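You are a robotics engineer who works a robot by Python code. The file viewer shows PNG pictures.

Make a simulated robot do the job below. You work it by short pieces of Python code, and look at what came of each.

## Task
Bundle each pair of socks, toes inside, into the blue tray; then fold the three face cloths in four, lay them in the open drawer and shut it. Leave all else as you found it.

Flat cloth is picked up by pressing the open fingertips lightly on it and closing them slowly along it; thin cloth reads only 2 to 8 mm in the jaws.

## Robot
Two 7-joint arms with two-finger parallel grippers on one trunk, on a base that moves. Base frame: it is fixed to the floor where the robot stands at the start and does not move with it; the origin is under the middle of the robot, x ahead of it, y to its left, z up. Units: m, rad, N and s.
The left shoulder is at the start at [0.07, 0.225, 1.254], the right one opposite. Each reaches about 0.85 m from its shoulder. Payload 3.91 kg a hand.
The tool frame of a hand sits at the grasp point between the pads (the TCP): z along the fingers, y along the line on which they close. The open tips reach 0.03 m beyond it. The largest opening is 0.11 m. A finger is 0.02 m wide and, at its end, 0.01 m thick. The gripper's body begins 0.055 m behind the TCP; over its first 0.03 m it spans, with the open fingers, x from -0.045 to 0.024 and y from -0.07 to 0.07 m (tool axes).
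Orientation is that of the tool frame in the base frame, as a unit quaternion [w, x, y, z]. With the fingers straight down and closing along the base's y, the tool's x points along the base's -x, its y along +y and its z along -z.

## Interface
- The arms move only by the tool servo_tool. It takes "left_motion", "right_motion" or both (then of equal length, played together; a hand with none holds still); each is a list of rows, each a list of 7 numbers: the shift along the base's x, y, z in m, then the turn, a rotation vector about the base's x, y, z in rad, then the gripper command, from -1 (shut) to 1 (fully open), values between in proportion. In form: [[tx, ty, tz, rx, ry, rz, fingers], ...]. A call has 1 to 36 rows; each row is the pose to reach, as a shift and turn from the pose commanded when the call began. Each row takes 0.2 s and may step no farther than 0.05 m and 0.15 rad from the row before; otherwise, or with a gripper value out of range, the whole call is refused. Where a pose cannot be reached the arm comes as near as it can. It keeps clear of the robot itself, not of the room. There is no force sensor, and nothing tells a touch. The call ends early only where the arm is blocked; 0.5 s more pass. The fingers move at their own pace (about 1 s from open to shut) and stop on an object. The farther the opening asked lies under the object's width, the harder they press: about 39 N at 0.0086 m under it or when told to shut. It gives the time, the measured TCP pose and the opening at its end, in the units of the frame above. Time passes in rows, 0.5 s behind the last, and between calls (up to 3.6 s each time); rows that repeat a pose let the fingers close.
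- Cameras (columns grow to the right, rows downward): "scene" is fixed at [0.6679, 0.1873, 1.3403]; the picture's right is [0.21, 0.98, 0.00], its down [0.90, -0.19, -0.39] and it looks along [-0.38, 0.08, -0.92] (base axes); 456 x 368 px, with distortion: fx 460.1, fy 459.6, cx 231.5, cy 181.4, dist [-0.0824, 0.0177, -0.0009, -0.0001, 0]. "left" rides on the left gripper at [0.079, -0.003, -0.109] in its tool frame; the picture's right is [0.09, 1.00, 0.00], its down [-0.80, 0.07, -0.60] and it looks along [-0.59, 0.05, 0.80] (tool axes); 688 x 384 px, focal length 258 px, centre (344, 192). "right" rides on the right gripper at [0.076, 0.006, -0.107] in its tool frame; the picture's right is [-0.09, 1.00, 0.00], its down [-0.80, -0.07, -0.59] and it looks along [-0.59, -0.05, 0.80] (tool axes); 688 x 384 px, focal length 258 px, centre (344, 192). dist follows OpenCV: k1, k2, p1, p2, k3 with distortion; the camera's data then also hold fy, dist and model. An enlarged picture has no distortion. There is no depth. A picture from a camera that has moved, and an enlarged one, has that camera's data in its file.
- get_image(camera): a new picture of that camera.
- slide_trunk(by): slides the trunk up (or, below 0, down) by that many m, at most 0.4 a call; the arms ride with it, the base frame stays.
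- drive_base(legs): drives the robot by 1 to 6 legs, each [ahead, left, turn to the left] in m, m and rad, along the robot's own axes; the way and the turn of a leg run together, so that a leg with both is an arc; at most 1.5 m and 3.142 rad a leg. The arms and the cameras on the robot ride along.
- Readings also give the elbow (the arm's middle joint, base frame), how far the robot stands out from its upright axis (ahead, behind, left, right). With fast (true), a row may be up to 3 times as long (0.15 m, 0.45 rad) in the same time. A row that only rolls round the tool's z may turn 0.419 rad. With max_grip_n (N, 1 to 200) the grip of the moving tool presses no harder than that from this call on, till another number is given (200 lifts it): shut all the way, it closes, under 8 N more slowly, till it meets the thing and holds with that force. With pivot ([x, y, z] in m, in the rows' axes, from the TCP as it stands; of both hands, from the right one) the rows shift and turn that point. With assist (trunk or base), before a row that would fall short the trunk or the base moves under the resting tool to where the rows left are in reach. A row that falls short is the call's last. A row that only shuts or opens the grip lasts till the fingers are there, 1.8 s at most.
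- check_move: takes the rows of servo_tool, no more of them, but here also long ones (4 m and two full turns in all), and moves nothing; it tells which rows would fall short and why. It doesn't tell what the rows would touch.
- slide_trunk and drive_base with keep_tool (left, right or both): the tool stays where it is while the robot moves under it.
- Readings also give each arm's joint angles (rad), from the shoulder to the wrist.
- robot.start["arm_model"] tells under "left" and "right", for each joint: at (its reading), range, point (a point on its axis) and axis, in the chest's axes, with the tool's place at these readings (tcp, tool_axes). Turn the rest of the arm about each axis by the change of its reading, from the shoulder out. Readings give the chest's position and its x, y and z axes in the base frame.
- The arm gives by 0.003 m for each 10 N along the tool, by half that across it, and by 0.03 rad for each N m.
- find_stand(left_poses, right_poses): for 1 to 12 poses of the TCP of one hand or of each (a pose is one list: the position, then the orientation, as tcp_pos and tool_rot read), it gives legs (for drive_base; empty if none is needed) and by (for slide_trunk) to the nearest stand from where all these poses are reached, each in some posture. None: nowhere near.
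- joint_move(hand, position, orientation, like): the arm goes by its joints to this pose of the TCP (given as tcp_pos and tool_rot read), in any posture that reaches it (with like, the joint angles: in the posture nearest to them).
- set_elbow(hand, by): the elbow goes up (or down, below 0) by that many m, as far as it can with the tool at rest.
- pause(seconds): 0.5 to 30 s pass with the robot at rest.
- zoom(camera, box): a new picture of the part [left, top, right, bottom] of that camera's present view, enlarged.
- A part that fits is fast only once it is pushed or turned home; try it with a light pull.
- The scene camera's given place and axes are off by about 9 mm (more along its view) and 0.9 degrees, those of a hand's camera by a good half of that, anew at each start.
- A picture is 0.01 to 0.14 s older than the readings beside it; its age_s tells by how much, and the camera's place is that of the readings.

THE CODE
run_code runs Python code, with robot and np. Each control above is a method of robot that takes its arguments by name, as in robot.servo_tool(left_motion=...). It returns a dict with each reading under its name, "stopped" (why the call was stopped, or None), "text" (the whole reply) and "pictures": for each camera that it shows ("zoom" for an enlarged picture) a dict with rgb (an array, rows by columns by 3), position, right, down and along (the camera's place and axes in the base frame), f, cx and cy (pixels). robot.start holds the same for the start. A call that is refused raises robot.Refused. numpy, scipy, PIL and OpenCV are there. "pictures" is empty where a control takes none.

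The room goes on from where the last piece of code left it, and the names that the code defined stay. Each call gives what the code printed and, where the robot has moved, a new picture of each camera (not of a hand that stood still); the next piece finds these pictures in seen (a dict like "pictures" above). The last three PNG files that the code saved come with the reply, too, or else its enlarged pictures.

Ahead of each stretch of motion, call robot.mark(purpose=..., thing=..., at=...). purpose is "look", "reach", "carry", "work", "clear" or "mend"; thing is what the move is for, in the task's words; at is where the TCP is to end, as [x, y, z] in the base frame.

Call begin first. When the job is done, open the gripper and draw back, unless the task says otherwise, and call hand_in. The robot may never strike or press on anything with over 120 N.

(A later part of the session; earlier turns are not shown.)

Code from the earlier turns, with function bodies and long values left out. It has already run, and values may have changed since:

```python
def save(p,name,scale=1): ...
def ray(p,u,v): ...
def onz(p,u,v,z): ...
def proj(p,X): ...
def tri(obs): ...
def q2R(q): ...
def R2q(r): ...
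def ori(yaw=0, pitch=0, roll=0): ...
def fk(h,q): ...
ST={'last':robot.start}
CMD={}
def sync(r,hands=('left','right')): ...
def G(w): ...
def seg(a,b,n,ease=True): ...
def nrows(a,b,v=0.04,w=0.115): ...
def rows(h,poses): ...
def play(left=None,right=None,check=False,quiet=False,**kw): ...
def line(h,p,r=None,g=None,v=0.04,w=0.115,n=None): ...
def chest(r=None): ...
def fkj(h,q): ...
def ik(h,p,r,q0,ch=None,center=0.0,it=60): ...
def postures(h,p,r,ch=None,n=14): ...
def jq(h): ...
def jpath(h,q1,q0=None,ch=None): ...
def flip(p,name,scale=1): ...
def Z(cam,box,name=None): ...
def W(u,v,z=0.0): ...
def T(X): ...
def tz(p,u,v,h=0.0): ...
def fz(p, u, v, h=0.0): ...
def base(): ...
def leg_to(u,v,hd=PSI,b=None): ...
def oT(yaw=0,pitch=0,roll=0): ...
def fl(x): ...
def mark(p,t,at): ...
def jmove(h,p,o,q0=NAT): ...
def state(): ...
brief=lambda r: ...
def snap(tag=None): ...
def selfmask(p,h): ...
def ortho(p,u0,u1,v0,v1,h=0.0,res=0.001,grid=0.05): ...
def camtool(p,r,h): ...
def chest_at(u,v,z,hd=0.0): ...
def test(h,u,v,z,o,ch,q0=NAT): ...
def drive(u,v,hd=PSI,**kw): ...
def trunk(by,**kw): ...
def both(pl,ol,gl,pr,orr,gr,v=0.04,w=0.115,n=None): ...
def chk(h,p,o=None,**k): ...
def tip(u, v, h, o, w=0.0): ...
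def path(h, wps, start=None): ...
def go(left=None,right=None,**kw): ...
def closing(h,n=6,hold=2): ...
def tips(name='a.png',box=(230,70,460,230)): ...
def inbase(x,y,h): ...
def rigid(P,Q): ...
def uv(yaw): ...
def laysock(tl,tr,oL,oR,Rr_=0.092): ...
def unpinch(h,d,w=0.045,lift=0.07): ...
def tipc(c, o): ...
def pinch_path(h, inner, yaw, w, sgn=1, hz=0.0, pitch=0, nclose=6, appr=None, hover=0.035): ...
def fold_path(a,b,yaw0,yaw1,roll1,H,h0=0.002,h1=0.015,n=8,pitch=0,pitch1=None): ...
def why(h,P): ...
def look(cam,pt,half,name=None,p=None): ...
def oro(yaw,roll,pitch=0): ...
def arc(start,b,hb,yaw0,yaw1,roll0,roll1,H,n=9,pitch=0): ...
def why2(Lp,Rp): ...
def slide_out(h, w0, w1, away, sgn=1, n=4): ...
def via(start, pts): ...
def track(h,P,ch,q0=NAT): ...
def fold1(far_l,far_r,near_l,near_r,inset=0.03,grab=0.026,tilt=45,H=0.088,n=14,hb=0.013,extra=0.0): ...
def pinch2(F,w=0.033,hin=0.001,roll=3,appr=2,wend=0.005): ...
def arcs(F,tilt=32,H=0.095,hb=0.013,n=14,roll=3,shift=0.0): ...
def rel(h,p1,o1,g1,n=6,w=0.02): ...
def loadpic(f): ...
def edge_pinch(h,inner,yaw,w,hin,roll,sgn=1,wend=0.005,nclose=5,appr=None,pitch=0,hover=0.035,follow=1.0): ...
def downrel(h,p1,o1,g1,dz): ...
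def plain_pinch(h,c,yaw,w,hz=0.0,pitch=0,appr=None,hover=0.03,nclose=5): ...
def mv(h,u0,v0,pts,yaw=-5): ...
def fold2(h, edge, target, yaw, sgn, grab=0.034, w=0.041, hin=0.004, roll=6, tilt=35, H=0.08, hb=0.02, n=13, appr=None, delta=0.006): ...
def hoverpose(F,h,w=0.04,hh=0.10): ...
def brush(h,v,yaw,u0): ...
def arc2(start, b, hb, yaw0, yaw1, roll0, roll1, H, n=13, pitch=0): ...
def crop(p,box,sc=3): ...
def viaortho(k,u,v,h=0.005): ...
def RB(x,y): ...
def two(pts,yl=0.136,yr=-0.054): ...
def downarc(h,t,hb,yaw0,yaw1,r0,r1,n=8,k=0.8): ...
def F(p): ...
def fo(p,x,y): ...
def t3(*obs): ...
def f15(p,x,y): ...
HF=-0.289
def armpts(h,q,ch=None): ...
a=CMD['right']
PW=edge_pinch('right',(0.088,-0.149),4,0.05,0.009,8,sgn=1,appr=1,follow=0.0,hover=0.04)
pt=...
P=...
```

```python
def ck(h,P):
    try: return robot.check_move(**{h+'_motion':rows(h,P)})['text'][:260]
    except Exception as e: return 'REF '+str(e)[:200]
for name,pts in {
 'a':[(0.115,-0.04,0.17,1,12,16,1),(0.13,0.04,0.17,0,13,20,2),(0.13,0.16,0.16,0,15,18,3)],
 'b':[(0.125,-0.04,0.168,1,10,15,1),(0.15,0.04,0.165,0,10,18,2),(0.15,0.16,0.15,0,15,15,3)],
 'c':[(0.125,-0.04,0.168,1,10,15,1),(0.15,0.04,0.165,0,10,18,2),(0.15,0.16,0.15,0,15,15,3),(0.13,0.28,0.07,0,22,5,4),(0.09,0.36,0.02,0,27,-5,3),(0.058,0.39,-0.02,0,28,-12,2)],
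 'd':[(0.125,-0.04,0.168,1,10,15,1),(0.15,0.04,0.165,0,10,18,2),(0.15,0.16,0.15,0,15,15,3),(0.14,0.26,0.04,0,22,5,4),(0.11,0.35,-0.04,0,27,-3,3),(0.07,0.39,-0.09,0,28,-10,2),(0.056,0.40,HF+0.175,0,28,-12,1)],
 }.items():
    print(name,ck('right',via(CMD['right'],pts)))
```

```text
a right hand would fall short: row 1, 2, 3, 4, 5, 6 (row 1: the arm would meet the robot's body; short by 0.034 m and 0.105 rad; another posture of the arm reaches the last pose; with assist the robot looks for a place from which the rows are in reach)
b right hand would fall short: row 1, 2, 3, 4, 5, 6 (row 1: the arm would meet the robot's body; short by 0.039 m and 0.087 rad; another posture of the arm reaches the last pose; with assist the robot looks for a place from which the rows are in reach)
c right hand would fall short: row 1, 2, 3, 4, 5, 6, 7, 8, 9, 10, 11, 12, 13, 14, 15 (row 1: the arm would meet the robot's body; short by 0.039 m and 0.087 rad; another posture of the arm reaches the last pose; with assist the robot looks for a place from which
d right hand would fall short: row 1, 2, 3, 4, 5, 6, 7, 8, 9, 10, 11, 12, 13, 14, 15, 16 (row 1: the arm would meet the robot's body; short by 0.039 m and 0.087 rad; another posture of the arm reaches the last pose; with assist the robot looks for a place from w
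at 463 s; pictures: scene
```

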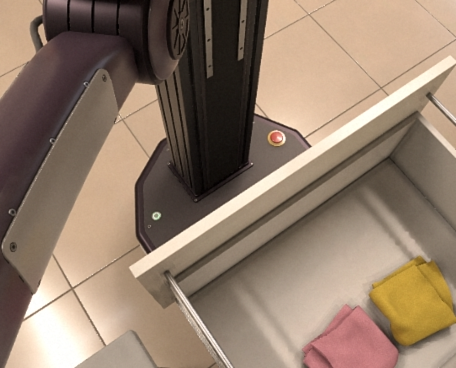

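```python
print(armpts('right',jq('right')).round(3))
tail=[(0.13,0.16,0.16,0,15,15,4)]
for name,pts in {
 'pitch':[(0.105,-0.07,0.17,2,12,18,1),(0.11,-0.04,0.17,2,12,25,1),(0.115,0.03,0.17,1,13,24,2)],
 'roll':[(0.10,-0.05,0.17,2,19,13,1),(0.105,-0.015,0.17,2,24,17,1),(0.11,0.05,0.17,1,24,18,2)],
 'back':[(0.09,-0.05,0.17,2,15,17,1),(0.085,-0.015,0.17,2,18,22,1),(0.09,0.05,0.17,1,18,22,2)],
 'yaw-':[(0.10,-0.05,0.17,-5,13,13,1),(0.105,-0.015,0.17,-11,14,17,1),(0.11,0.05,0.17,-11,15,18,2)],
 'yaw+':[(0.10,-0.05,0.17,9,13,13,1),(0.105,-0.015,0.17,15,14,17,1),(0.11,0.05,0.17,15,15,18,2)],
 'low':[(0.10,-0.04,0.16,2,14,14,1),(0.105,0.0,0.155,2,16,17,1),(0.11,0.06,0.155,1,16,18,2)],
 }.items():
    print(name,ck('right',via(CMD['right'],pts+tail)))
```

```text
[[-0.133  0.106  0.582]
 [-0.145  0.147  0.284]
 [ 0.043 -0.053  0.364]
 [ 0.06  -0.123  0.384]
 [ 0.069 -0.111  0.331]
 [ 0.091 -0.083  0.201]]
pitch right hand would fall short: row 1, 2, 3, 4, 5, 6, 7, 8 (row 1: the arm would meet the robot's body; short by 0.005 m and 0.14 rad; another posture of the arm reaches the last pose; with assist the robot looks for a place from which the rows are in reach)
roll right hand would fall short: row 1, 2, 3, 4, 5, 6, 7, 8 (row 1: the arm would meet the robot's body; short by 0.019 m and 0.122 rad; another posture of the arm reaches the last pose; with assist the robot looks for a place from which the rows are in reach)
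back right hand would fall short: row 1, 2, 3, 4, 5, 6, 7, 8 (row 1: the arm would meet the robot's body; short by 0.025 m and 0.122 rad; another posture of the arm reaches the last pose; with assist the robot looks for a place from which the rows are in reach)
yaw- right hand would fall short: row 1, 2, 3, 4, 5, 6, 7, 8 (row 1: the arm would meet the robot's body; short by 0.023 m and 0.14 rad; another posture of the arm reaches the last pose; with assist the robot looks for a place from which the rows are in reach)
yaw+ right hand would fall short: row 1, 2, 3, 4, 5, 6, 7, 8 (row 1: the arm would meet the robot's body; short by 0.021 m and 0.105 rad; another posture of the arm reaches the last pose; with assist the robot looks for a place from which the rows are in reach)
low right hand would fall short: row 1, 2, 3, 4, 5, 6, 7, 8 (row 1: the arm would meet the robot's body; short by 0.033 m and 0.07 rad; another posture of the arm reaches the last pose; with assist the robot looks for a place from which the rows are in reach)
at 463 s; pictures: scene
```

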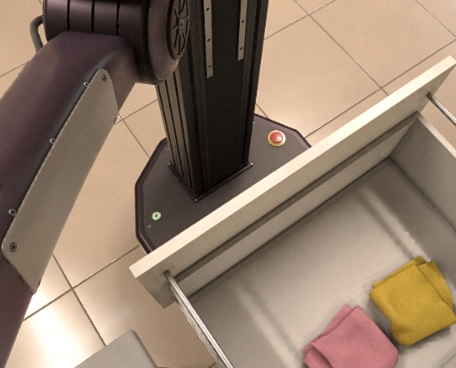

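```python
c0=(0.10,-0.075,0.17,2,12,10)
for name,d in {'hold':(0,0,0,0,0,0),'u+':(0.02,0,0,0,0,0),'u-':(-0.02,0,0,0,0,0),'v+':(0,0.02,0,0,0,0),'v-':(0,-0.02,0,0,0,0),'h+':(0,0,0.02,0,0,0),'h-':(0,0,-0.02,0,0,0),'yaw+':(0,0,0,6,0,0),'yaw-':(0,0,0,-6,0,0),'roll+':(0,0,0,0,6,0),'roll-':(0,0,0,0,-6,0),'pitch+':(0,0,0,0,0,6),'pitch-':(0,0,0,0,0,-6)}.items():
    print(name,ck('right',via(CMD['right'],[tuple(np.add(c0,d))+(1,)]))[:140])
```

```text
hold every row is in reach
u+ every row is in reach
u- right hand would fall short: row 1 (row 1: the arm would meet the robot's body; short by 0.007 m and 0.0 rad; another posture of the arm rea
v+ every row is in reach
v- every row is in reach
h+ right hand would fall short: row 1 (row 1: the arm would meet the robot's body; short by 0.016 m and 0.0 rad; another posture of the arm rea
h- every row is in reach
yaw+ right hand would fall short: row 1 (row 1: the arm would meet the robot's body; short by 0.001 m and 0.052 rad; another posture of the arm r
yaw- every row is in reach
roll+ right hand would fall short: row 1 (row 1: joint 6 at its end (1 is at the shoulder); short by 0.003 m and 0.105 rad; another posture of the
roll- every row is in reach
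pitch+ right hand would fall short: row 1 (row 1: the arm would meet the robot's body; short by 0.003 m and 0.087 rad; another posture of the arm r
pitch- right hand would fall short: row 1 (row 1: the arm would meet the robot's body; short by 0.002 m and 0.07 rad; another posture of the arm re
at 463 s; pictures: scene
```

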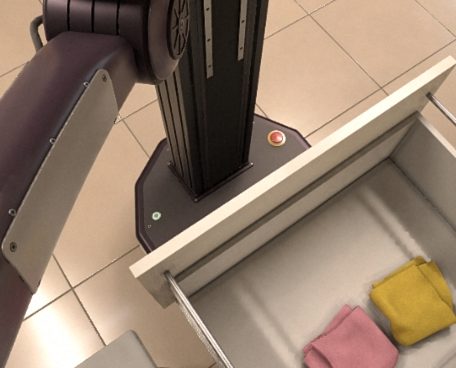

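```python
head=[(0.12,-0.055,0.168,0,7,10,1),(0.14,-0.02,0.165,-2,3,10,1),(0.15,0.06,0.165,-2,3,12,2),(0.15,0.16,0.15,0,8,12,3)]
for name,tail in {
 'head':[],
 'A':[(0.13,0.27,0.08,0,20,5,4),(0.09,0.36,0.03,0,26,-5,3),(0.058,0.40,0.018,0,28,-12,2)],
 'B':[(0.14,0.26,0.04,0,20,5,4),(0.11,0.35,-0.04,0,27,-3,3),(0.07,0.39,-0.09,0,28,-10,2),(0.056,0.40,HF+0.175,0,28,-12,1)],
 'C':[(0.13,0.26,0.07,0,20,5,4),(0.10,0.33,0.018,0,26,-2,3)],
 }.items():
    print(name,ck('right',via(CMD['right'],head+tail)))
```

```text
head every row is in reach
A right hand would fall short: row 9, 10, 11, 12, 13, 14, 15, 16 (row 9: the arm would meet the robot's body; short by 0.01 m and 0.017 rad; another posture of the arm reaches the last pose; with assist the robot looks for a place from which the rows are in reac
B right hand would fall short: row 9, 10, 11, 12, 13, 14, 15, 16, 17 (row 9: the arm would meet the robot's body; short by 0.03 m and 0.052 rad; another posture of the arm reaches the last pose; with assist the robot looks for a place from which the rows are in 
C right hand would fall short: row 9, 10, 11, 12, 13, 14 (row 9: the arm would meet the robot's body; short by 0.017 m and 0.035 rad; another posture of the arm reaches the last pose; with assist the robot looks for a place from which the rows are in reach)
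at 463 s; pictures: scene
```

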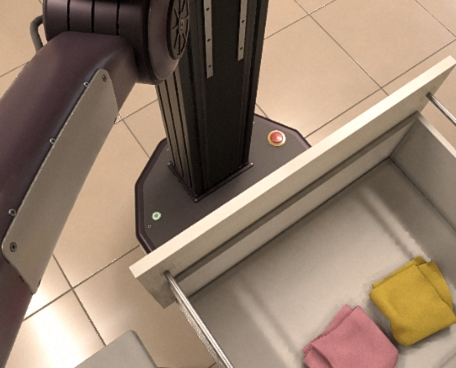

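```python
res={}
for name,pts in {
 'D':[(0.12,-0.055,0.168,0,7,10,1),(0.14,-0.02,0.165,-2,3,10,1),(0.165,0.06,0.165,-2,0,11,2),(0.175,0.17,0.15,0,0,9,3),(0.17,0.26,0.07,0,8,5,3),(0.15,0.33,0.018,0,18,0,3)],
 'E':[(0.12,-0.055,0.168,0,7,10,1),(0.14,-0.02,0.165,-2,3,10,1),(0.165,0.06,0.165,-2,0,11,2),(0.175,0.17,0.15,0,0,9,3),(0.17,0.26,0.07,0,8,5,3),(0.15,0.33,0.0,0,18,0,3),(0.11,0.38,-0.06,0,25,-6,2),(0.056,0.40,HF+0.175,0,28,-12,2)],
 'F':[(0.12,-0.055,0.168,0,7,10,1),(0.14,-0.02,0.165,-2,3,10,1),(0.165,0.06,0.165,-2,0,11,2),(0.175,0.17,0.15,0,0,9,3),(0.17,0.26,0.07,0,8,5,3),(0.15,0.33,0.0,0,18,0,3),(0.11,0.38,-0.06,0,25,-6,2),(0.056,0.40,HF+0.175,0,28,-12,2),(0.052,0.405,HF+0.14,0,30,-14,1),(0.052,0.363,HF+0.117,0,30,-15,2),(0.052,0.318,HF+0.085,0,29,-15,2)],
 }.items():
    res[name]=pts; print(name,ck('right',via(CMD['right'],pts)))
```

```text
D right hand would fall short: row 4, 5, 6, 7, 8, 9, 10, 11, 12 (row 4: the arm would meet the robot's body; short by 0.025 m and 0.017 rad; another posture of the arm reaches the last pose; with assist the robot looks for a place from which the rows are in reac
E right hand would fall short: row 4, 5, 6, 7, 8, 9, 10, 11 (row 4: the arm would meet the robot's body; short by 0.025 m and 0.017 rad; another posture of the arm reaches the last pose; with assist the robot looks for a place from which the rows are in reach)
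F right hand would fall short: row 4, 5, 6, 7, 8, 9, 10, 11 (row 4: the arm would meet the robot's body; short by 0.025 m and 0.017 rad; another posture of the arm reaches the last pose; with assist the robot looks for a place from which the rows are in reach)
at 463 s; pictures: scene
```

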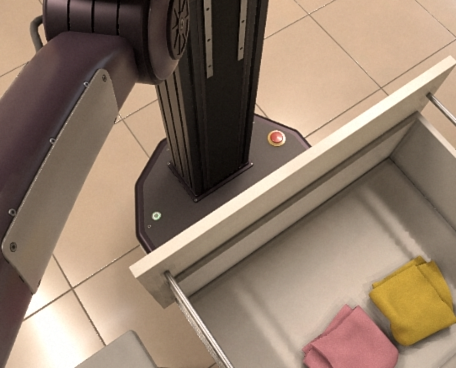

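```python
low=[(0.056,0.40,HF+0.175,0,28,-12,2)]
sweep=[(0.052,0.405,HF+0.14,0,30,-14,1),(0.052,0.363,HF+0.117,0,30,-15,2),(0.052,0.318,HF+0.085,0,29,-15,2),(0.052,0.283,HF+0.055,0,26,-15,2),(0.052,0.256,HF+0.024,0,16,-15,3)]
for name,pts in {
 'G':head+[(0.15,0.26,0.07,0,14,12,3),(0.13,0.33,0.0,0,21,5,3),(0.095,0.38,-0.06,0,26,-4,2)]+low+sweep,
 'H':head+[(0.15,0.27,0.06,0,14,12,3),(0.13,0.35,0.015,0,22,6,3)],
 'I':head+[(0.15,0.26,0.07,0,10,12,3),(0.14,0.33,0.0,0,18,5,3),(0.10,0.38,-0.06,0,25,-4,2)]+low+sweep,
 }.items():
    res[name]=pts; print(name,ck('right',via(CMD['right'],pts)))
```

```text
G right hand would fall short: row 9, 24, 25, 26, 27 (row 9: the arm would meet the robot's body; short by 0.014 m and 0.017 rad; the last pose is in reach with the trunk moved by -0.1 m; with assist the robot looks for a place from which the rows are in reach)
H right hand would fall short: row 9 (row 9: the arm would meet the robot's body; short by 0.019 m and 0.017 rad; another posture of the arm reaches the last pose; with assist the robot looks for a place from which the rows are in reach)
I right hand would fall short: row 11, 24, 25, 26, 27 (row 11: the arm would meet the robot's body; short by 0.019 m and 0.035 rad; the last pose is in reach with the trunk moved by -0.1 m; with assist the robot looks for a place from which the rows are in reach
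at 463 s; pictures: scene
```

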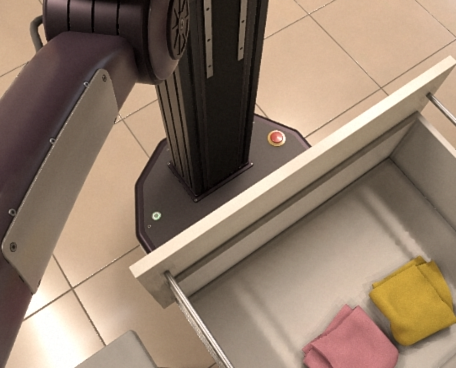

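```python
ok=None
for name,pts in {
 'H2':head+[(0.15,0.27,0.06,0,14,12,5),(0.13,0.35,0.015,0,22,6,4)],
 'H3':head+[(0.16,0.22,0.07,0,10,13,3),(0.15,0.29,0.03,0,16,10,3),(0.13,0.35,0.015,0,22,6,3)],
 'H4':head+[(0.17,0.26,0.10,0,10,16,3),(0.16,0.31,0.05,0,16,12,3),(0.13,0.35,0.015,0,22,6,3)],
 'H5':head+[(0.15,0.19,0.06,0,8,10,3),(0.15,0.27,0.02,0,14,8,3),(0.13,0.35,0.015,0,22,6,3)],
 }.items():
    t=ck('right',via(CMD['right'],pts)); print(name,t)
    if ok is None and t.startswith('every'): ok=pts
if ok:
    P=via(CMD['right'],ok); mark('carry','white face cloth',P[-1][0]); go(right=P); print(armpts('right',jq('right')).round(3))
```

```text
H2 right hand would fall short: row 10 (row 10: the arm would meet the robot's body; short by 0.009 m and 0.0 rad; another posture of the arm reaches the last pose; with assist the robot looks for a place from which the rows are in reach)
H3 right hand would fall short: row 10 (row 10: the arm would meet the robot's body; short by 0.032 m and 0.017 rad; another posture of the arm reaches the last pose; with assist the robot looks for a place from which the rows are in reach)
H4 right hand would fall short: row 12 (row 12: the arm would meet the robot's body; short by 0.022 m and 0.035 rad; another posture of the arm reaches the last pose; with assist the robot looks for a place from which the rows are in reach)
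H5 right hand would fall short: row 10 (row 10: the arm would meet the robot's body; short by 0.021 m and 0.0 rad; another posture of the arm reaches the last pose; with assist the robot looks for a place from which the rows are in reach)
at 463 s; pictures: scene
```

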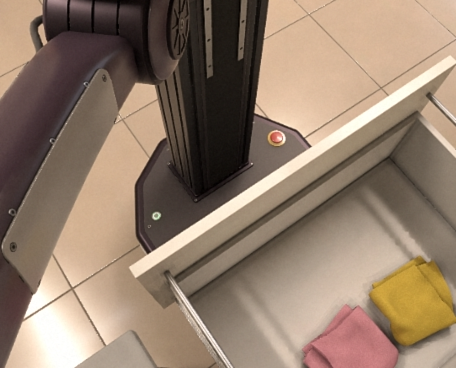

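```python
P=via(CMD['right'],head); mark('carry','white face cloth',P[-1][0]); go(right=P); print(armpts('right',jq('right')).round(3))
for name,pts in {
 'H':[(0.15,0.27,0.06,0,14,12,3),(0.13,0.35,0.015,0,22,6,3)],
 'A':[(0.13,0.27,0.08,0,20,8,4),(0.09,0.36,0.03,0,26,-2,3),(0.058,0.40,0.018,0,28,-12,2)],
 }.items(): print(name,ck('right',via(CMD['right'],pts)))
```

```text
t 465.5 chest z 1.3613 base [-0.2027  0.3362] -0.01
  left T [0.12   0.4997 0.2792] err [-0.0006 -0.0003  0.0008] w 0.0399 q [ 1.35  1.03 -1.52  2.44 -1.46 -0.3   3.01]
  right T [0.1429 0.1553 0.1801] err [-0.0009 -0.0006  0.001 ] w 0.0086 q [-0.45 -0.01 -0.19  2.26  0.52 -1.59 -0.35]
[[-0.133  0.106  0.581]
 [-0.246  0.113  0.303]
 [ 0.032  0.156  0.353]
 [ 0.101  0.129  0.365]
 [ 0.112  0.136  0.312]
 [ 0.141  0.154  0.181]]
H right hand would fall short: row 4 (row 4: the arm would meet the robot's body; short by 0.02 m and 0.035 rad; another posture of the arm reaches the last pose; with assist the robot looks for a place from which the rows are in reach)
A right hand would fall short: row 3, 4, 5, 6, 7, 8, 9 (row 3: the arm would meet the robot's body; short by 0.032 m and 0.052 rad; another posture of the arm reaches the last pose; with assist the robot looks for a place from which the rows are in reach)
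at 466 s; pictures: scene, right
```

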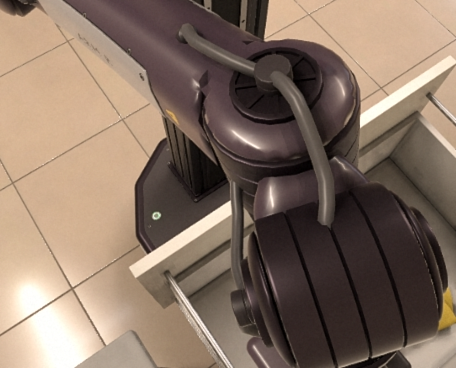

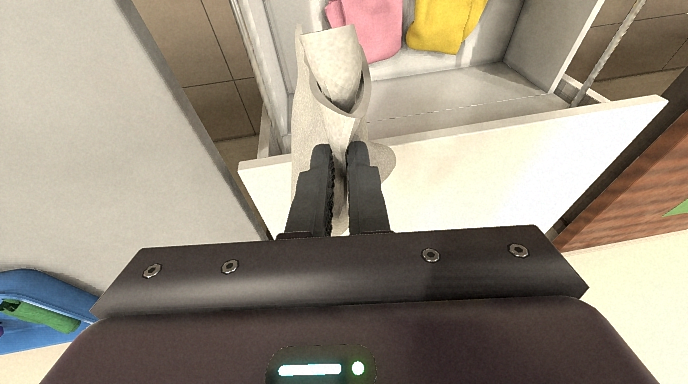

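```python
r=robot.set_elbow(hand='right',by=0.035); ST['last']=r; print(r['stopped'],armpts('right',jq('right')).round(3)); state()
for name,pts in {
 'H':[(0.15,0.27,0.06,0,14,12,3),(0.13,0.35,0.015,0,22,6,3)],
 'A':[(0.13,0.27,0.08,0,20,8,4),(0.09,0.36,0.03,0,26,-2,3),(0.058,0.40,0.018,0,28,-12,2)],
 }.items(): print(name,ck('right',via(CMD['right'],pts)))
```

```text
None [[-0.133  0.106  0.581]
 [-0.247  0.116  0.303]
 [ 0.032  0.155  0.352]
 [ 0.101  0.129  0.364]
 [ 0.112  0.136  0.311]
 [ 0.14   0.154  0.18 ]]
t 468.3 chest z 1.3612 base [-0.2027  0.3362] -0.01
  left T [0.12   0.4997 0.2792] err [-0.0006 -0.0003  0.0008] w 0.0399 q [ 1.35  1.03 -1.52  2.44 -1.46 -0.3   3.01]
  right T [0.1431 0.1555 0.1799] err [-0.0007 -0.0005  0.0008] w 0.0086 q [-0.45 -0.02 -0.18  2.26  0.49 -1.59 -0.33]
H right hand would fall short: row 4 (row 4: the arm would meet the robot's body; short by 0.03 m and 0.052 rad; another posture of the arm reaches the last pose; with assist the robot looks for a place from which the rows are in reach)
A right hand would fall short: row 3, 4, 5, 6, 7, 8, 9 (row 3: the arm would meet the robot's body; short by 0.032 m and 0.052 rad; another posture of the arm reaches the last pose; with assist the robot looks for a place from which the rows are in reach)
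at 469 s; pictures: scene
```

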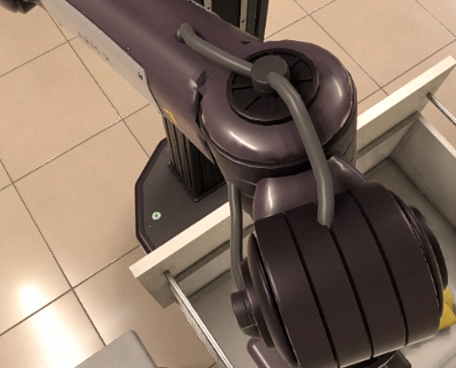

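```python
for name,pts in {
 'J':[(0.16,0.24,0.10,0,0,11,3),(0.15,0.33,0.03,0,2,6,3),(0.12,0.37,0.018,0,12,2,2)],
 'K':[(0.16,0.24,0.10,0,0,11,3),(0.15,0.33,0.03,0,2,6,3),(0.10,0.38,-0.05,0,14,-3,3),(0.056,0.40,HF+0.175,0,28,-12,3)],
 'L':[(0.16,0.24,0.10,-10,8,11,3),(0.15,0.33,0.03,-15,14,6,3),(0.10,0.38,-0.05,-10,22,-3,3),(0.056,0.40,HF+0.175,0,28,-12,3)],
 'M':[(0.16,0.24,0.10,10,8,11,3),(0.15,0.33,0.03,15,14,6,3),(0.10,0.38,-0.05,10,22,-3,3),(0.056,0.40,HF+0.175,0,28,-12,3)],
 'N':[(0.15,0.2,0.04,0,8,8,3),(0.14,0.26,-0.04,0,12,4,3),(0.10,0.34,-0.09,0,22,-3,3),(0.056,0.40,HF+0.175,0,28,-12,3)],
 }.items(): res[name]=pts; print(name,ck('right',via(CMD['right'],pts)))
o=oro(0,28,-12); p=tipc((0.058,0.40,0.018),o)
for q0 in ([0.0,0.5,-1.0,1.7,-0.6,-1.0,1.5],[-0.1,0.3,-0.8,1.7,-0.6,-1.2,1.3]):
    q,e,m,el=ik('right',p,o,q0); dev,sink,X=jpath('right',q); print(np.round(q,2),e,T(el),dev,sink); print(np.array([T(x) for x in X[::4]]).round(3))
```

```text
J every row is in reach
K right hand would fall short: row 10 (row 10: the arm would meet the robot's body; short by 0.023 m and 0.087 rad; another posture of the arm reaches the last pose; with assist the robot looks for a place from which the rows are in reach)
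L right hand would fall short: row 8 (row 8: the arm would meet the robot's body; short by 0.034 m and 0.087 rad; another posture of the arm reaches the last pose; with assist the robot looks for a place from which the rows are in reach)
M right hand would fall short: row 6 (row 6: the arm would meet the robot's body; short by 0.012 m and 0.017 rad; another posture of the arm reaches the last pose; with assist the robot looks for a place from which the rows are in reach)
N right hand would fall short: row 7 (row 7: the arm would meet the robot's body; short by 0.01 m and 0.017 rad; another posture of the arm reaches the last pose; with assist the robot looks for a place from which the rows are in reach)
[ 0.03  0.15 -0.62  1.48 -1.23 -0.86  1.76] 1.3268967820824148e-05 [-0.1069  0.0721  0.2837] 0.10305772480966915 0.0
[[0.14  0.154 0.18 ]
 [0.182 0.21  0.158]
 [0.199 0.28  0.134]
 [0.182 0.345 0.106]
 [0.133 0.386 0.073]
 [0.064 0.386 0.044]]
[-0.19 -0.15 -0.23  1.48 -1.23 -1.22  1.35] 6.54025625497618e-06 [-0.1696  0.1553  0.2868] 0.05941864443735789 0.0
[[0.14  0.154 0.18 ]
 [0.158 0.192 0.143]
 [0.163 0.241 0.108]
 [0.149 0.294 0.077]
 [0.115 0.346 0.055]
 [0.064 0.386 0.044]]
at 469 s; pictures: scene
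```

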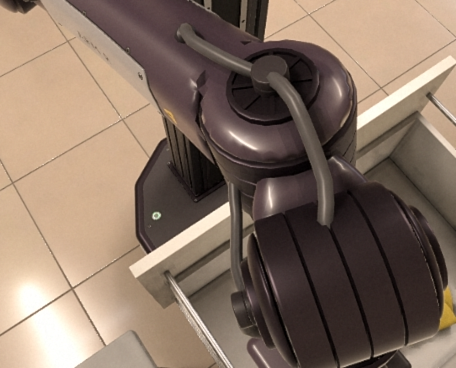

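```python
o=oro(0,27,-11); p=tipc((0.06,0.39,0.018),o)
q,e,m,el=ik('right',p,o,[-0.05,0.3,-0.75,1.6,-0.8,-1.0,1.5]); dev,sink,X=jpath('right',q); print(np.round(q,2),e,T(el),dev); print(np.array([T(x) for x in X[::4]]).round(3))
mark('carry','white face cloth',p-[0,0,0.13])
r=robot.joint_move(hand='right',position=fl(p),orientation=R2q(o),like=fl(q)); ST['last']=r; CMD['right']=[p,o,-1.0]; print(r['stopped']); state()
print(armpts('right',jq('right')).round(3))
if not r['stopped'] and r['right_grip_width']>0.006:
    trunk(-0.13); state(); print(armpts('right',jq('right')).round(3))
s=snap('56'); b=Z('right',(100,0,600,279),'a.png')
a=robot.zoom(camera='scene',box=[230,150,456,368])['pictures']['zoom']; save(a,'c.png')
```

```text
[-0.04  0.1  -0.51  1.51 -1.25 -0.96  1.68] 2.547564287287939e-05 [-0.1283  0.0854  0.2813] 0.08814822072345425
[[0.14  0.154 0.18 ]
 [0.175 0.203 0.154]
 [0.189 0.264 0.127]
 [0.174 0.324 0.098]
 [0.13  0.366 0.068]
 [0.066 0.377 0.044]]
Traceback (most recent call last):
  File "code171", line 4, in <module>
    r=robot.joint_move(hand='right',position=fl(p),orientation=R2q(o),like=fl(q)); ST['last']=r; CMD['right']=[p,o,-1.0]; print(r['stopped']); state()
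Refused: it found no way there; nothing moved
at 469 s; pictures: scene
```

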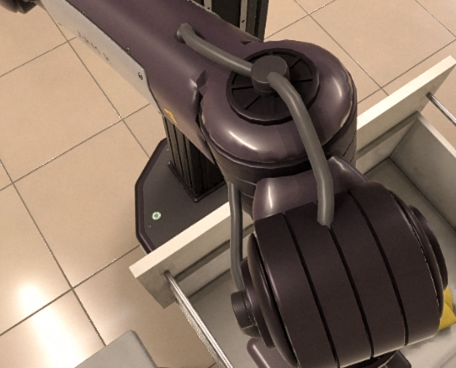

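```python
DV=0.184; DZ=0.13
full=[(0.12,0.365,-0.03,0,16,5,3),(0.085,0.385,-0.08,0,23,-4,2),(0.056,0.40,HF+0.175,0,28,-12,2)]+sweep
print(ck('right',via(CMD['right'],[(u,v-DV,h+DZ,a,b,c,n) for u,v,h,a,b,c,n in full])))
ch=chest_at(-0.2027,0.3362+DV,1.3612-DZ); q=jq('right')
for u,v,h,a,b,c,n in full:
    o=oro(a,b,c); q,e,m,el=ik('right',tipc((u,v,h),o),o,q,ch,center=0.1); print(np.round(q,2),armpts('right',q,ch)[1:4].round(3).tolist())
```

```text
right hand would fall short: row 4, 5, 6, 7, 8, 9, 10, 11, 12, 13, 14, 15, 16, 17 (row 4: the arm would meet the robot's body; short by 0.018 m and 0.052 rad; another posture of the arm reaches the last pose; with assist the robot looks for a place from which 
[-0.44 -0.25 -0.08  2.1   0.76 -1.6  -0.79] [[-0.237, 0.369, 0.18], [0.049, 0.358, 0.189], [0.101, 0.305, 0.181]]
[-0.37 -0.33  0.02  1.9   0.95 -1.67 -1.09] [[-0.216, 0.392, 0.18], [0.066, 0.362, 0.143], [0.1, 0.299, 0.122]]
[-0.32 -0.34  0.08  1.73  0.98 -1.74 -1.19] [[-0.202, 0.393, 0.176], [0.073, 0.363, 0.102], [0.102, 0.299, 0.076]]
[-0.22 -0.4   0.21  1.54  1.06 -1.67 -1.38] [[-0.172, 0.408, 0.176], [0.09, 0.364, 0.069], [0.105, 0.298, 0.036]]
[-0.14 -0.37  0.37  1.45  0.93 -1.67 -1.38] [[-0.153, 0.396, 0.169], [0.093, 0.322, 0.046], [0.109, 0.257, 0.012]]
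[-0.04 -0.34  0.56  1.3   0.82 -1.59 -1.42] [[-0.125, 0.383, 0.164], [0.098, 0.279, 0.019], [0.109, 0.215, -0.018]]
[ 0.04 -0.29  0.68  1.17  0.72 -1.48 -1.4 ] [[-0.105, 0.368, 0.161], [0.098, 0.252, -0.002], [0.109, 0.19, -0.043]]
[ 0.02 -0.26  0.65  1.1   0.61 -1.29 -1.22] [[-0.109, 0.36, 0.159], [0.09, 0.255, -0.017], [0.109, 0.197, -0.061]]
at 469 s; pictures: scene
```

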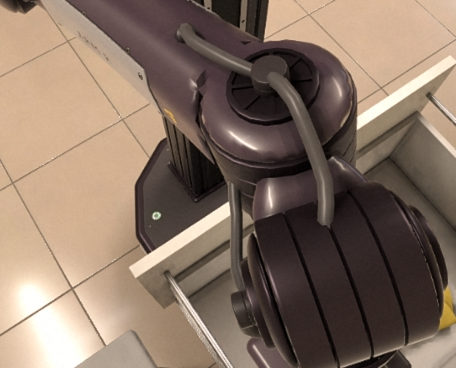

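```python
for rl in (6,10,14):
  for DZ in (0.10,0.13):
    full=[(0.14,0.25,-0.01,0,3,9,3),(0.10,0.335,-0.065,0,rl*0.6,0,3),(0.056,0.365,HF+0.175,0,rl,-10,2),
      (0.052,0.37,HF+0.14,0,rl,-13,1),(0.052,0.328,HF+0.117,0,rl,-15,2),(0.052,0.283,HF+0.085,0,rl,-15,2),(0.052,0.248,HF+0.055,0,rl,-15,2),(0.052,0.22,HF+0.024,0,rl*0.8,-15,3)]
    res[(rl,DZ)]=full
    print(rl,DZ,ck('right',via(CMD['right'],[(u,v,h+DZ,a,b,c,n) for u,v,h,a,b,c,n in full]))[:150])
```

```text
6 0.1 every row is in reach
6 0.13 every row is in reach
10 0.1 right hand would fall short: row 9 (row 9: the arm would meet the robot's body; short by 0.022 m and 0.035 rad; another posture of the arm reaches the
10 0.13 right hand would fall short: row 9 (row 9: the arm would meet the robot's body; short by 0.022 m and 0.035 rad; another posture of the arm reaches the
14 0.1 right hand would fall short: row 8 (row 8: the arm would meet the robot's body; short by 0.012 m and 0.035 rad; another posture of the arm reaches the
14 0.13 right hand would fall short: row 8 (row 8: the arm would meet the robot's body; short by 0.014 m and 0.035 rad; another posture of the arm reaches the
at 469 s; pictures: scene
```

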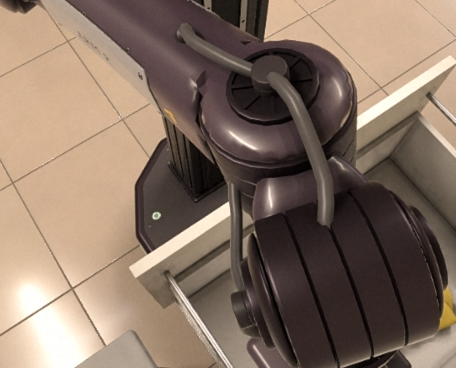

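```python
DZ=0.11; full=res[(6,0.13)]
P=via(CMD['right'],[(u,v,h+DZ,a,b,c,n) for u,v,h,a,b,c,n in full[:3]])
mark('carry','white face cloth',P[-1][0]-[0,0,DZ])
go(right=P,quiet=True); trunk(-DZ); state(); print(armpts('right',jq('right')).round(3))
s=snap('56'); b=Z('right',(100,0,600,279),'a.png')
a=robot.zoom(camera='scene',box=[230,150,456,368])['pictures']['zoom']; save(a,'c.png')
q=jq('right')
for u,v,h,a_,b_,c_,n in full[3:]:
    o=oro(a_,b_,c_); q,e,m,el=ik('right',tipc((u,v,h),o),o,q,center=0.1); print(np.round(q,2),armpts('right',q)[1:4].round(3).tolist(),T(tipc((u,v,h),o)+o.apply([0.115,0,-0.11])))
```

```text
t 472.6 chest z 1.2515 base [-0.2027  0.3362] -0.01
  left T [0.1199 0.4993 0.17  ] err [0. 0. 0.] w 0.0399 q [ 1.35  1.02 -1.52  2.44 -1.46 -0.3   3.02]
  right T [ 0.0603  0.3613 -0.0831] err [0. 0. 0.] w 0.0086 q [-0.26 -0.08 -0.68  1.58  0.48 -1.49  0.18]
[[-0.134  0.107  0.472]
 [-0.194  0.145  0.18 ]
 [ 0.019  0.325  0.121]
 [ 0.091  0.34   0.104]
 [ 0.081  0.346  0.05 ]
 [ 0.058  0.36  -0.082]]
[-0.22 -0.15 -0.59  1.41  0.31 -1.43  0.26] [[-0.183, 0.164, 0.181], [0.034, 0.326, 0.088], [0.102, 0.348, 0.064]] [-0.0286  0.353   0.0124]
[-0.24 -0.13 -0.44  1.39  0.13 -1.42  0.29] [[-0.187, 0.156, 0.18], [0.043, 0.282, 0.066], [0.109, 0.306, 0.039]] [-0.0228  0.3108 -0.0079]
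[-0.24 -0.1  -0.31  1.33 -0.05 -1.35  0.34] [[-0.186, 0.142, 0.178], [0.047, 0.233, 0.039], [0.109, 0.261, 0.007]] [-0.0228  0.2658 -0.0399]
[-0.2  -0.05 -0.24  1.22 -0.23 -1.26  0.43] [[-0.174, 0.126, 0.174], [0.052, 0.192, 0.013], [0.109, 0.226, -0.023]] [-0.0228  0.2308 -0.0699]
[-0.13  0.02 -0.25  1.07 -0.33 -1.16  0.53] [[-0.152, 0.107, 0.172], [0.059, 0.164, -0.012], [0.109, 0.202, -0.053]] [-0.0228  0.2062 -0.1006]
at 473 s; pictures: scene, right, left, a.png, c.png
```

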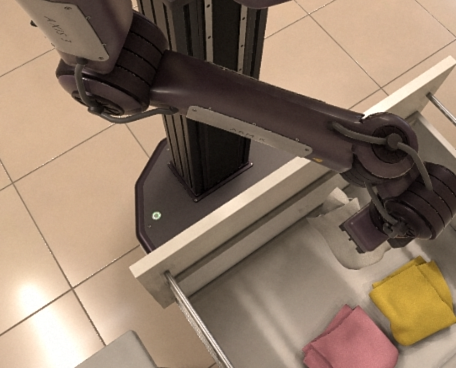

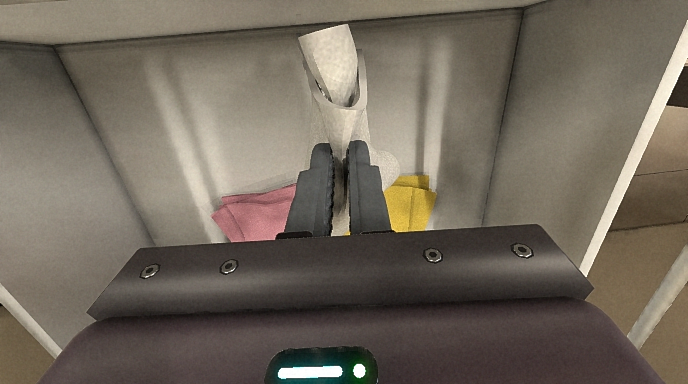

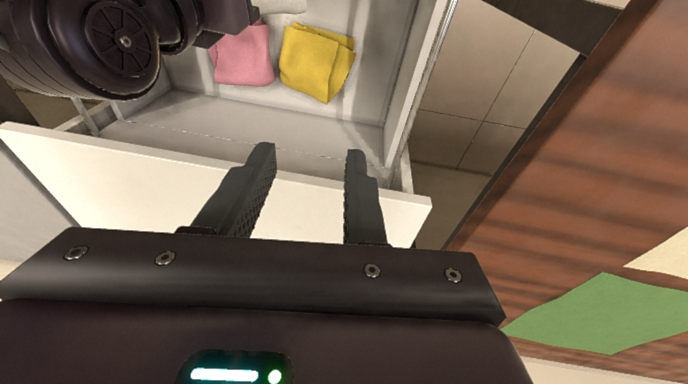

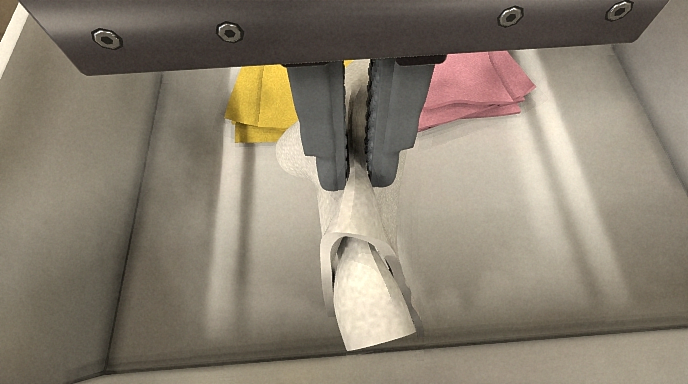

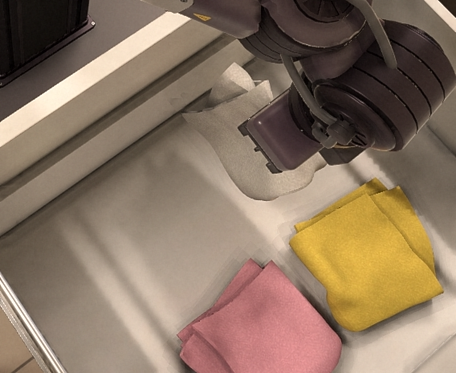

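```python
print('front wall foot',tz(*fo(b,106,372),HF),tz(*fo(b,680,328),HF))
print('yellow near',tz(*fo(b,235,142),HF+0.004),'pink near',tz(*fo(b,430,130),HF+0.004),tz(*fo(b,520,112),HF+0.004))
for hh in (-0.2,-0.23,-0.26): print(hh,'near low',tz(a,182,113,hh),'far low',tz(a,265,198,hh),'far left',tz(a,318,165,hh))
print(t3((a,182,113),fo(b,424,330)),t3((a,234,63),fo(b,347,349)))
print('scene: yellow near',tz(a,290,243,HF),tz(a,377,178,HF),'pink',tz(a,252,259,HF),'wall',tz(a,100,175,HF))
```

```text
front wall foot [-0.0353  0.5857 -0.289 ] [-0.0389  0.1411 -0.289 ]
yellow near [ 0.152   0.4903 -0.285 ] pink near [ 0.1411  0.2946 -0.285 ] [ 0.1494  0.2053 -0.285 ]
-0.2 near low [-0.0197  0.3239 -0.2   ] far low [ 0.0986  0.3347 -0.2   ] far left [ 0.1047  0.4014 -0.2   ]
-0.23 near low [-0.0249  0.3339 -0.23  ] far low [ 0.098   0.3451 -0.23  ] far left [ 0.1044  0.4145 -0.23  ]
-0.26 near low [-0.0301  0.3439 -0.26  ] far low [ 0.0975  0.3555 -0.26  ] far left [ 0.1041  0.4275 -0.26  ]
(array([-0.0225,  0.3336, -0.228 ]), array([0.0021, 0.0021])) (array([-0.0162,  0.3725, -0.1248]), array([0.0007, 0.0007]))
scene: yellow near [ 0.1502  0.3547 -0.289 ] [ 0.1539  0.4841 -0.289 ] pink [ 0.1388  0.3095 -0.289 ] wall [-0.032   0.2309 -0.289 ]
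at 473 s; pictures: none, as the robot has not moved
```

```python
for r1 in (20,16,12,9,6):
    pts=[(0.068,0.372,HF+0.137,0,6,-10,1),(0.069,0.328,HF+0.113,0,6+(r1-6)*0.25,-10,2),(0.069,0.283,HF+0.08,0,6+(r1-6)*0.7,-11,2),(0.068,0.248,HF+0.052,0,r1,-11,2)]
    end=[(0.067,0.222,HF+0.025,0,min(r1,12),-11,3)]
    t=ck('right',via(CMD['right'],pts+end)); print(r1,t[:120])
    if t.startswith('every'): break
P=via(CMD['right'],pts); mark('carry','white face cloth',P[-1][0]); go(right=P); print(armpts('right',jq('right')).round(3))
s=snap('57'); b=Z('right',(150,0,600,251),'a.png')
a=robot.zoom(camera='scene',box=[200,170,420,368])['pictures']['zoom']; save(a,'c.png')
```

```text
20 every row is in reach
t 476.2 chest z 1.251 base [-0.2027  0.3362] -0.01
  left T [0.1203 0.4992 0.1695] err [ 0.0004 -0.0001 -0.0005] w 0.0399 q [ 1.35  1.02 -1.52  2.44 -1.46 -0.3   3.01]
  right T [ 0.074   0.2381 -0.2099] err [ 0.0003  0.0002 -0.0006] w 0.0084 q [-0.2  -0.14  0.09  1.18 -0.51 -1.16  0.31]
[[-0.133  0.106  0.471]
 [-0.173  0.147  0.176]
 [ 0.051  0.141 -0.001]
 [ 0.109  0.174 -0.034]
 [ 0.099  0.193 -0.085]
 [ 0.073  0.238 -0.209]]
at 476 s; pictures: scene, right, a.png, c.png
```

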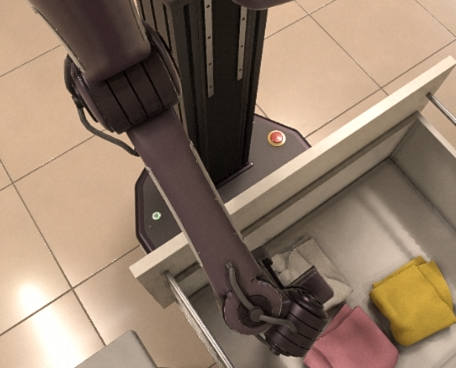

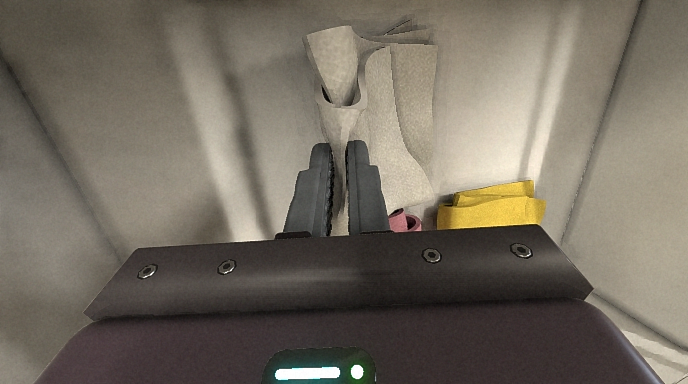

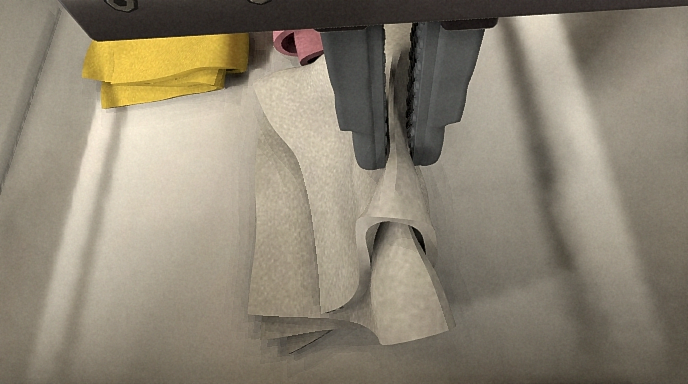

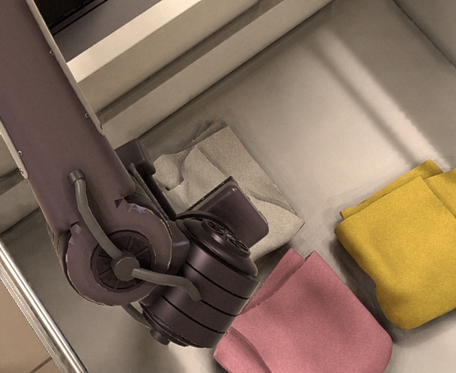

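```python
P=via(CMD['right'],[(0.067,0.218,HF+0.025,0,7,-11,3)])
mark('carry','white face cloth',P[-1][0]); go(right=P,quiet=True); print(armpts('right',jq('right')).round(3))
P=path('right',[(None,None,G(0.036),2),(None,None,None,1)])
P+=via(P[-1],[(0.068,0.203,HF+0.046,0,2,-10,2),(0.07,0.21,HF+0.09,0,0,-7,1)])
P+=path('right',[(W(0.07,0.25,-0.03),oro(0,-2,4),None,5)],start=P[-1])
mark('clear','white face cloth',P[-1][0]); go(right=P); s=snap('58')
a=robot.zoom(camera='scene',box=[200,170,456,368])['pictures']['zoom']; save(a,'c.png')
save(ortho(s['right'],-0.06,0.35,0.1,0.55,HF+0.01,res=0.0006),'a.png')
```

```text
[[-0.133  0.106  0.471]
 [-0.164  0.116  0.172]
 [ 0.053  0.161 -0.008]
 [ 0.108  0.191 -0.049]
 [ 0.098  0.197 -0.103]
 [ 0.073  0.213 -0.234]]
t 486.4 chest z 1.251 base [-0.2027  0.3362] -0.01
  left T [0.12   0.4992 0.1695] err [ 0.0001 -0.0001 -0.0005] w 0.0399 q [ 1.35  1.02 -1.52  2.44 -1.46 -0.3   3.01]
  right T [ 0.0709  0.2503 -0.0306] err [ 0.0009  0.0003 -0.0006] w 0.0363 q [-0.3   0.38 -0.73  2.    0.14 -1.5   0.67]
at 486 s; pictures: scene, right, c.png, a.png
```

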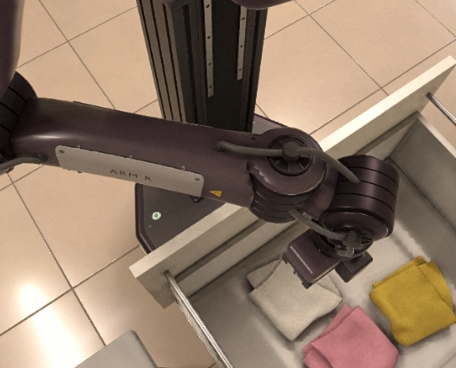

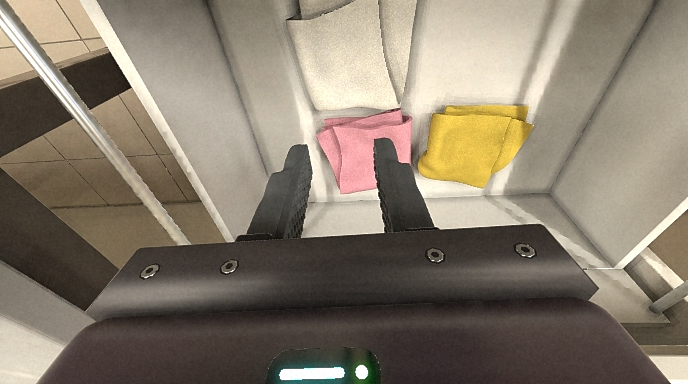

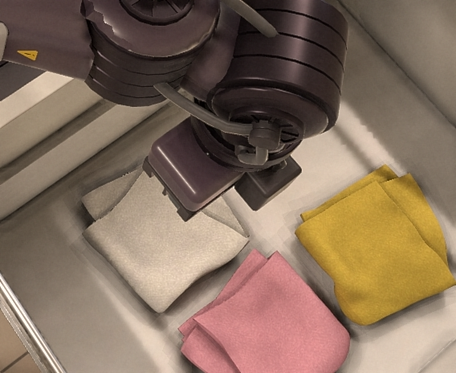

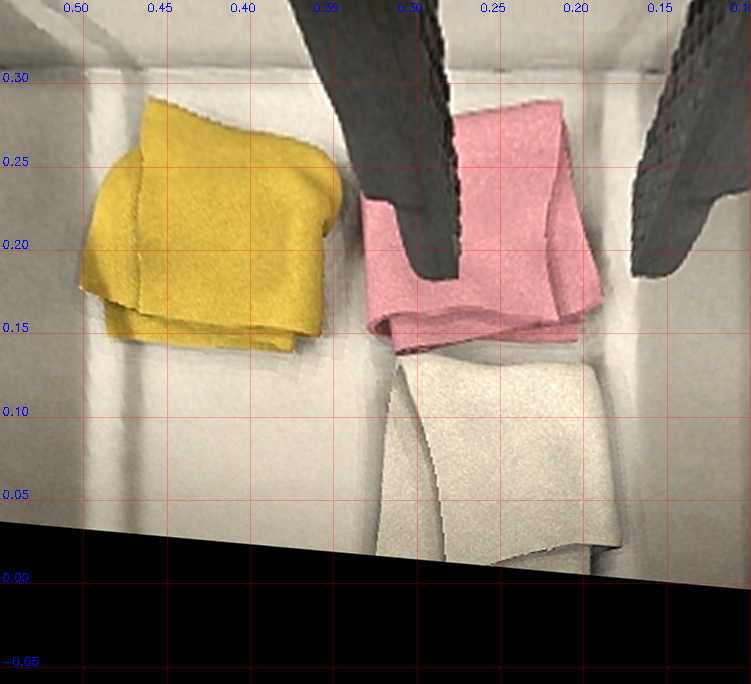

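```python
DU=0.18
up=[(0.06,0.275,0.04,0,-2,34,5)]
for v,pt,yw in ((0.30,52,0),(0.28,52,0),(0.28,55,10),(0.26,55,10)):
    push=[(-0.115,v,-0.04,yw*0.3,-2,42,2),(-0.10,v,-0.10,yw*0.5,-2,46,2),(0.10,v,-0.10,yw,-2,pt,6),(0.30,v,-0.10,yw,-2,pt,6)]
    print(v,pt,yw,ck('right',via(CMD['right'],up+[(u+DU,*rest) for u,*rest in push]))[:200])
ch=chest_at(-0.2027-DU,0.3362,1.251); q=jq('right')
for u,v,h,a_,b_,c_,n in push:
    o=oro(a_,b_,c_); q,e,m,el=ik('right',tipc((u,v,h),o),o,q,ch,center=0.1); print(np.round(q,2),round(e,3),armpts('right',q,ch)[1:4].round(3).tolist())
save(np.hstack([F(loadpic('pics/012_left.json')),F(loadpic('pics/012_right.json'))]),'a.png')
```

```text
0.3 52 0 every row is in reach
0.28 52 0 every row is in reach
0.28 55 10 right hand would fall short: row 11, 12, 13, 14, 15 (row 11: joint 3, 7 at its end (1 is at the shoulder); short by 0.022 m and 0.035 rad; another posture of the arm reaches the last pose; with assist
0.26 55 10 right hand would fall short: row 10, 11, 12, 13, 14, 15, 16, 17, 18 (row 10: joint 3, 7 at its end (1 is at the shoulder); short by 0.033 m and 0.035 rad; another posture of the arm reaches the last p
[-0.31  0.52 -1.3   1.96  1.22 -0.62  0.12] 0.0 [[-0.389, -0.022, 0.212], [-0.335, 0.25, 0.14], [-0.262, 0.258, 0.123]]
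[-0.32  0.47 -1.2   1.71  1.   -0.45  0.31] 0.0 [[-0.392, -0.01, 0.207], [-0.327, 0.236, 0.077], [-0.258, 0.252, 0.053]]
[ 0.03  0.41 -1.04  1.43  0.59 -0.42  0.52] 0.0 [[-0.292, 0.008, 0.189], [-0.146, 0.206, 0.044], [-0.078, 0.233, 0.026]]
[ 0.53  0.1  -0.95  0.69  0.22 -0.26  0.71] 0.0 [[-0.15, 0.098, 0.218], [0.057, 0.21, 0.056], [0.122, 0.233, 0.026]]
at 486 s; pictures: scene, a.png
```

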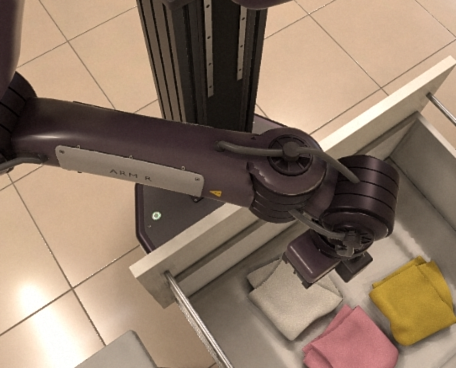

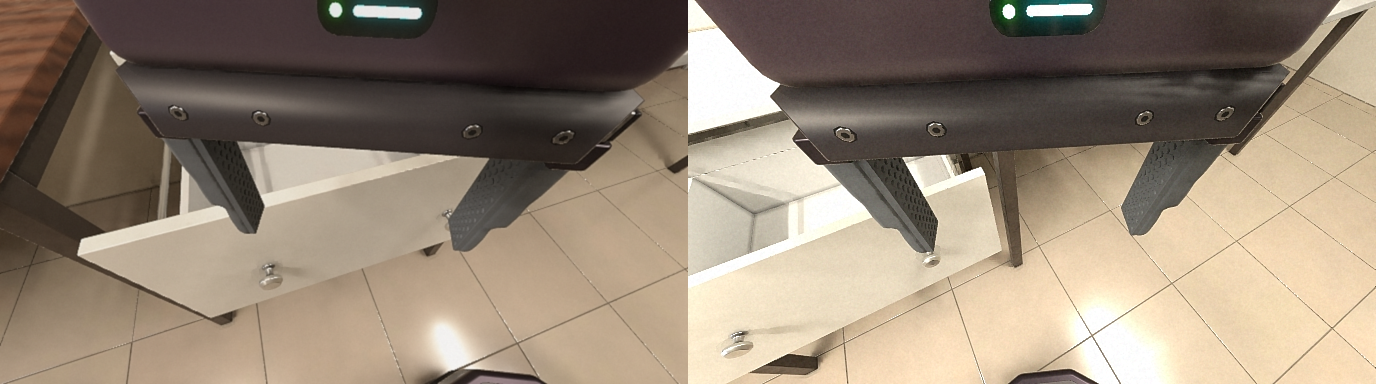

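```python
pl=loadpic('pics/012_left.json'); pr=loadpic('pics/012_right.json')
print('knob L',t3(fo(pl,271,283),fo(pr,48,351)),'panel top corners',tz(*fo(pl,81,253),-0.03),tz(*fo(pr,296,174),-0.03))
P=via(CMD['right'],[(0.06,0.29,0.04,0,-2,34,5)])
for i,p in enumerate(P): p[2]=G(0.036*(1-(i+1)/len(P)))
mark('reach','drawer',W(-0.11,0.30,-0.08))
go(right=P,quiet=True); drive(-0.2027-DU,0.3362); state(); s=snap('59')
a=robot.zoom(camera='scene',box=[225,235,365,355])['pictures']['zoom']; save(a,'c.png')
b=look('right',(0.06,0.25,HF),0.14,'b.png')
```

```text
knob L (array([-0.0955,  0.4936, -0.1715]), array([0.0008, 0.0008])) panel top corners [-0.0603  0.6403 -0.03  ] [-0.0658  0.043  -0.03  ]
t 490.0 chest z 1.2517 base [-0.3865  0.3312] -0.01
  left T [-0.0611  0.5007  0.1695] err [0. 0. 0.] w 0.0399 q [ 1.35  1.03 -1.52  2.44 -1.46 -0.31  3.01]
  right T [-0.1373  0.2919  0.0642] err [0. 0. 0.] w 0.0 q [ 0.86  0.54 -2.07  2.26  0.06 -1.69  1.92]
at 490 s; pictures: scene, right, left, c.png, b.png
```

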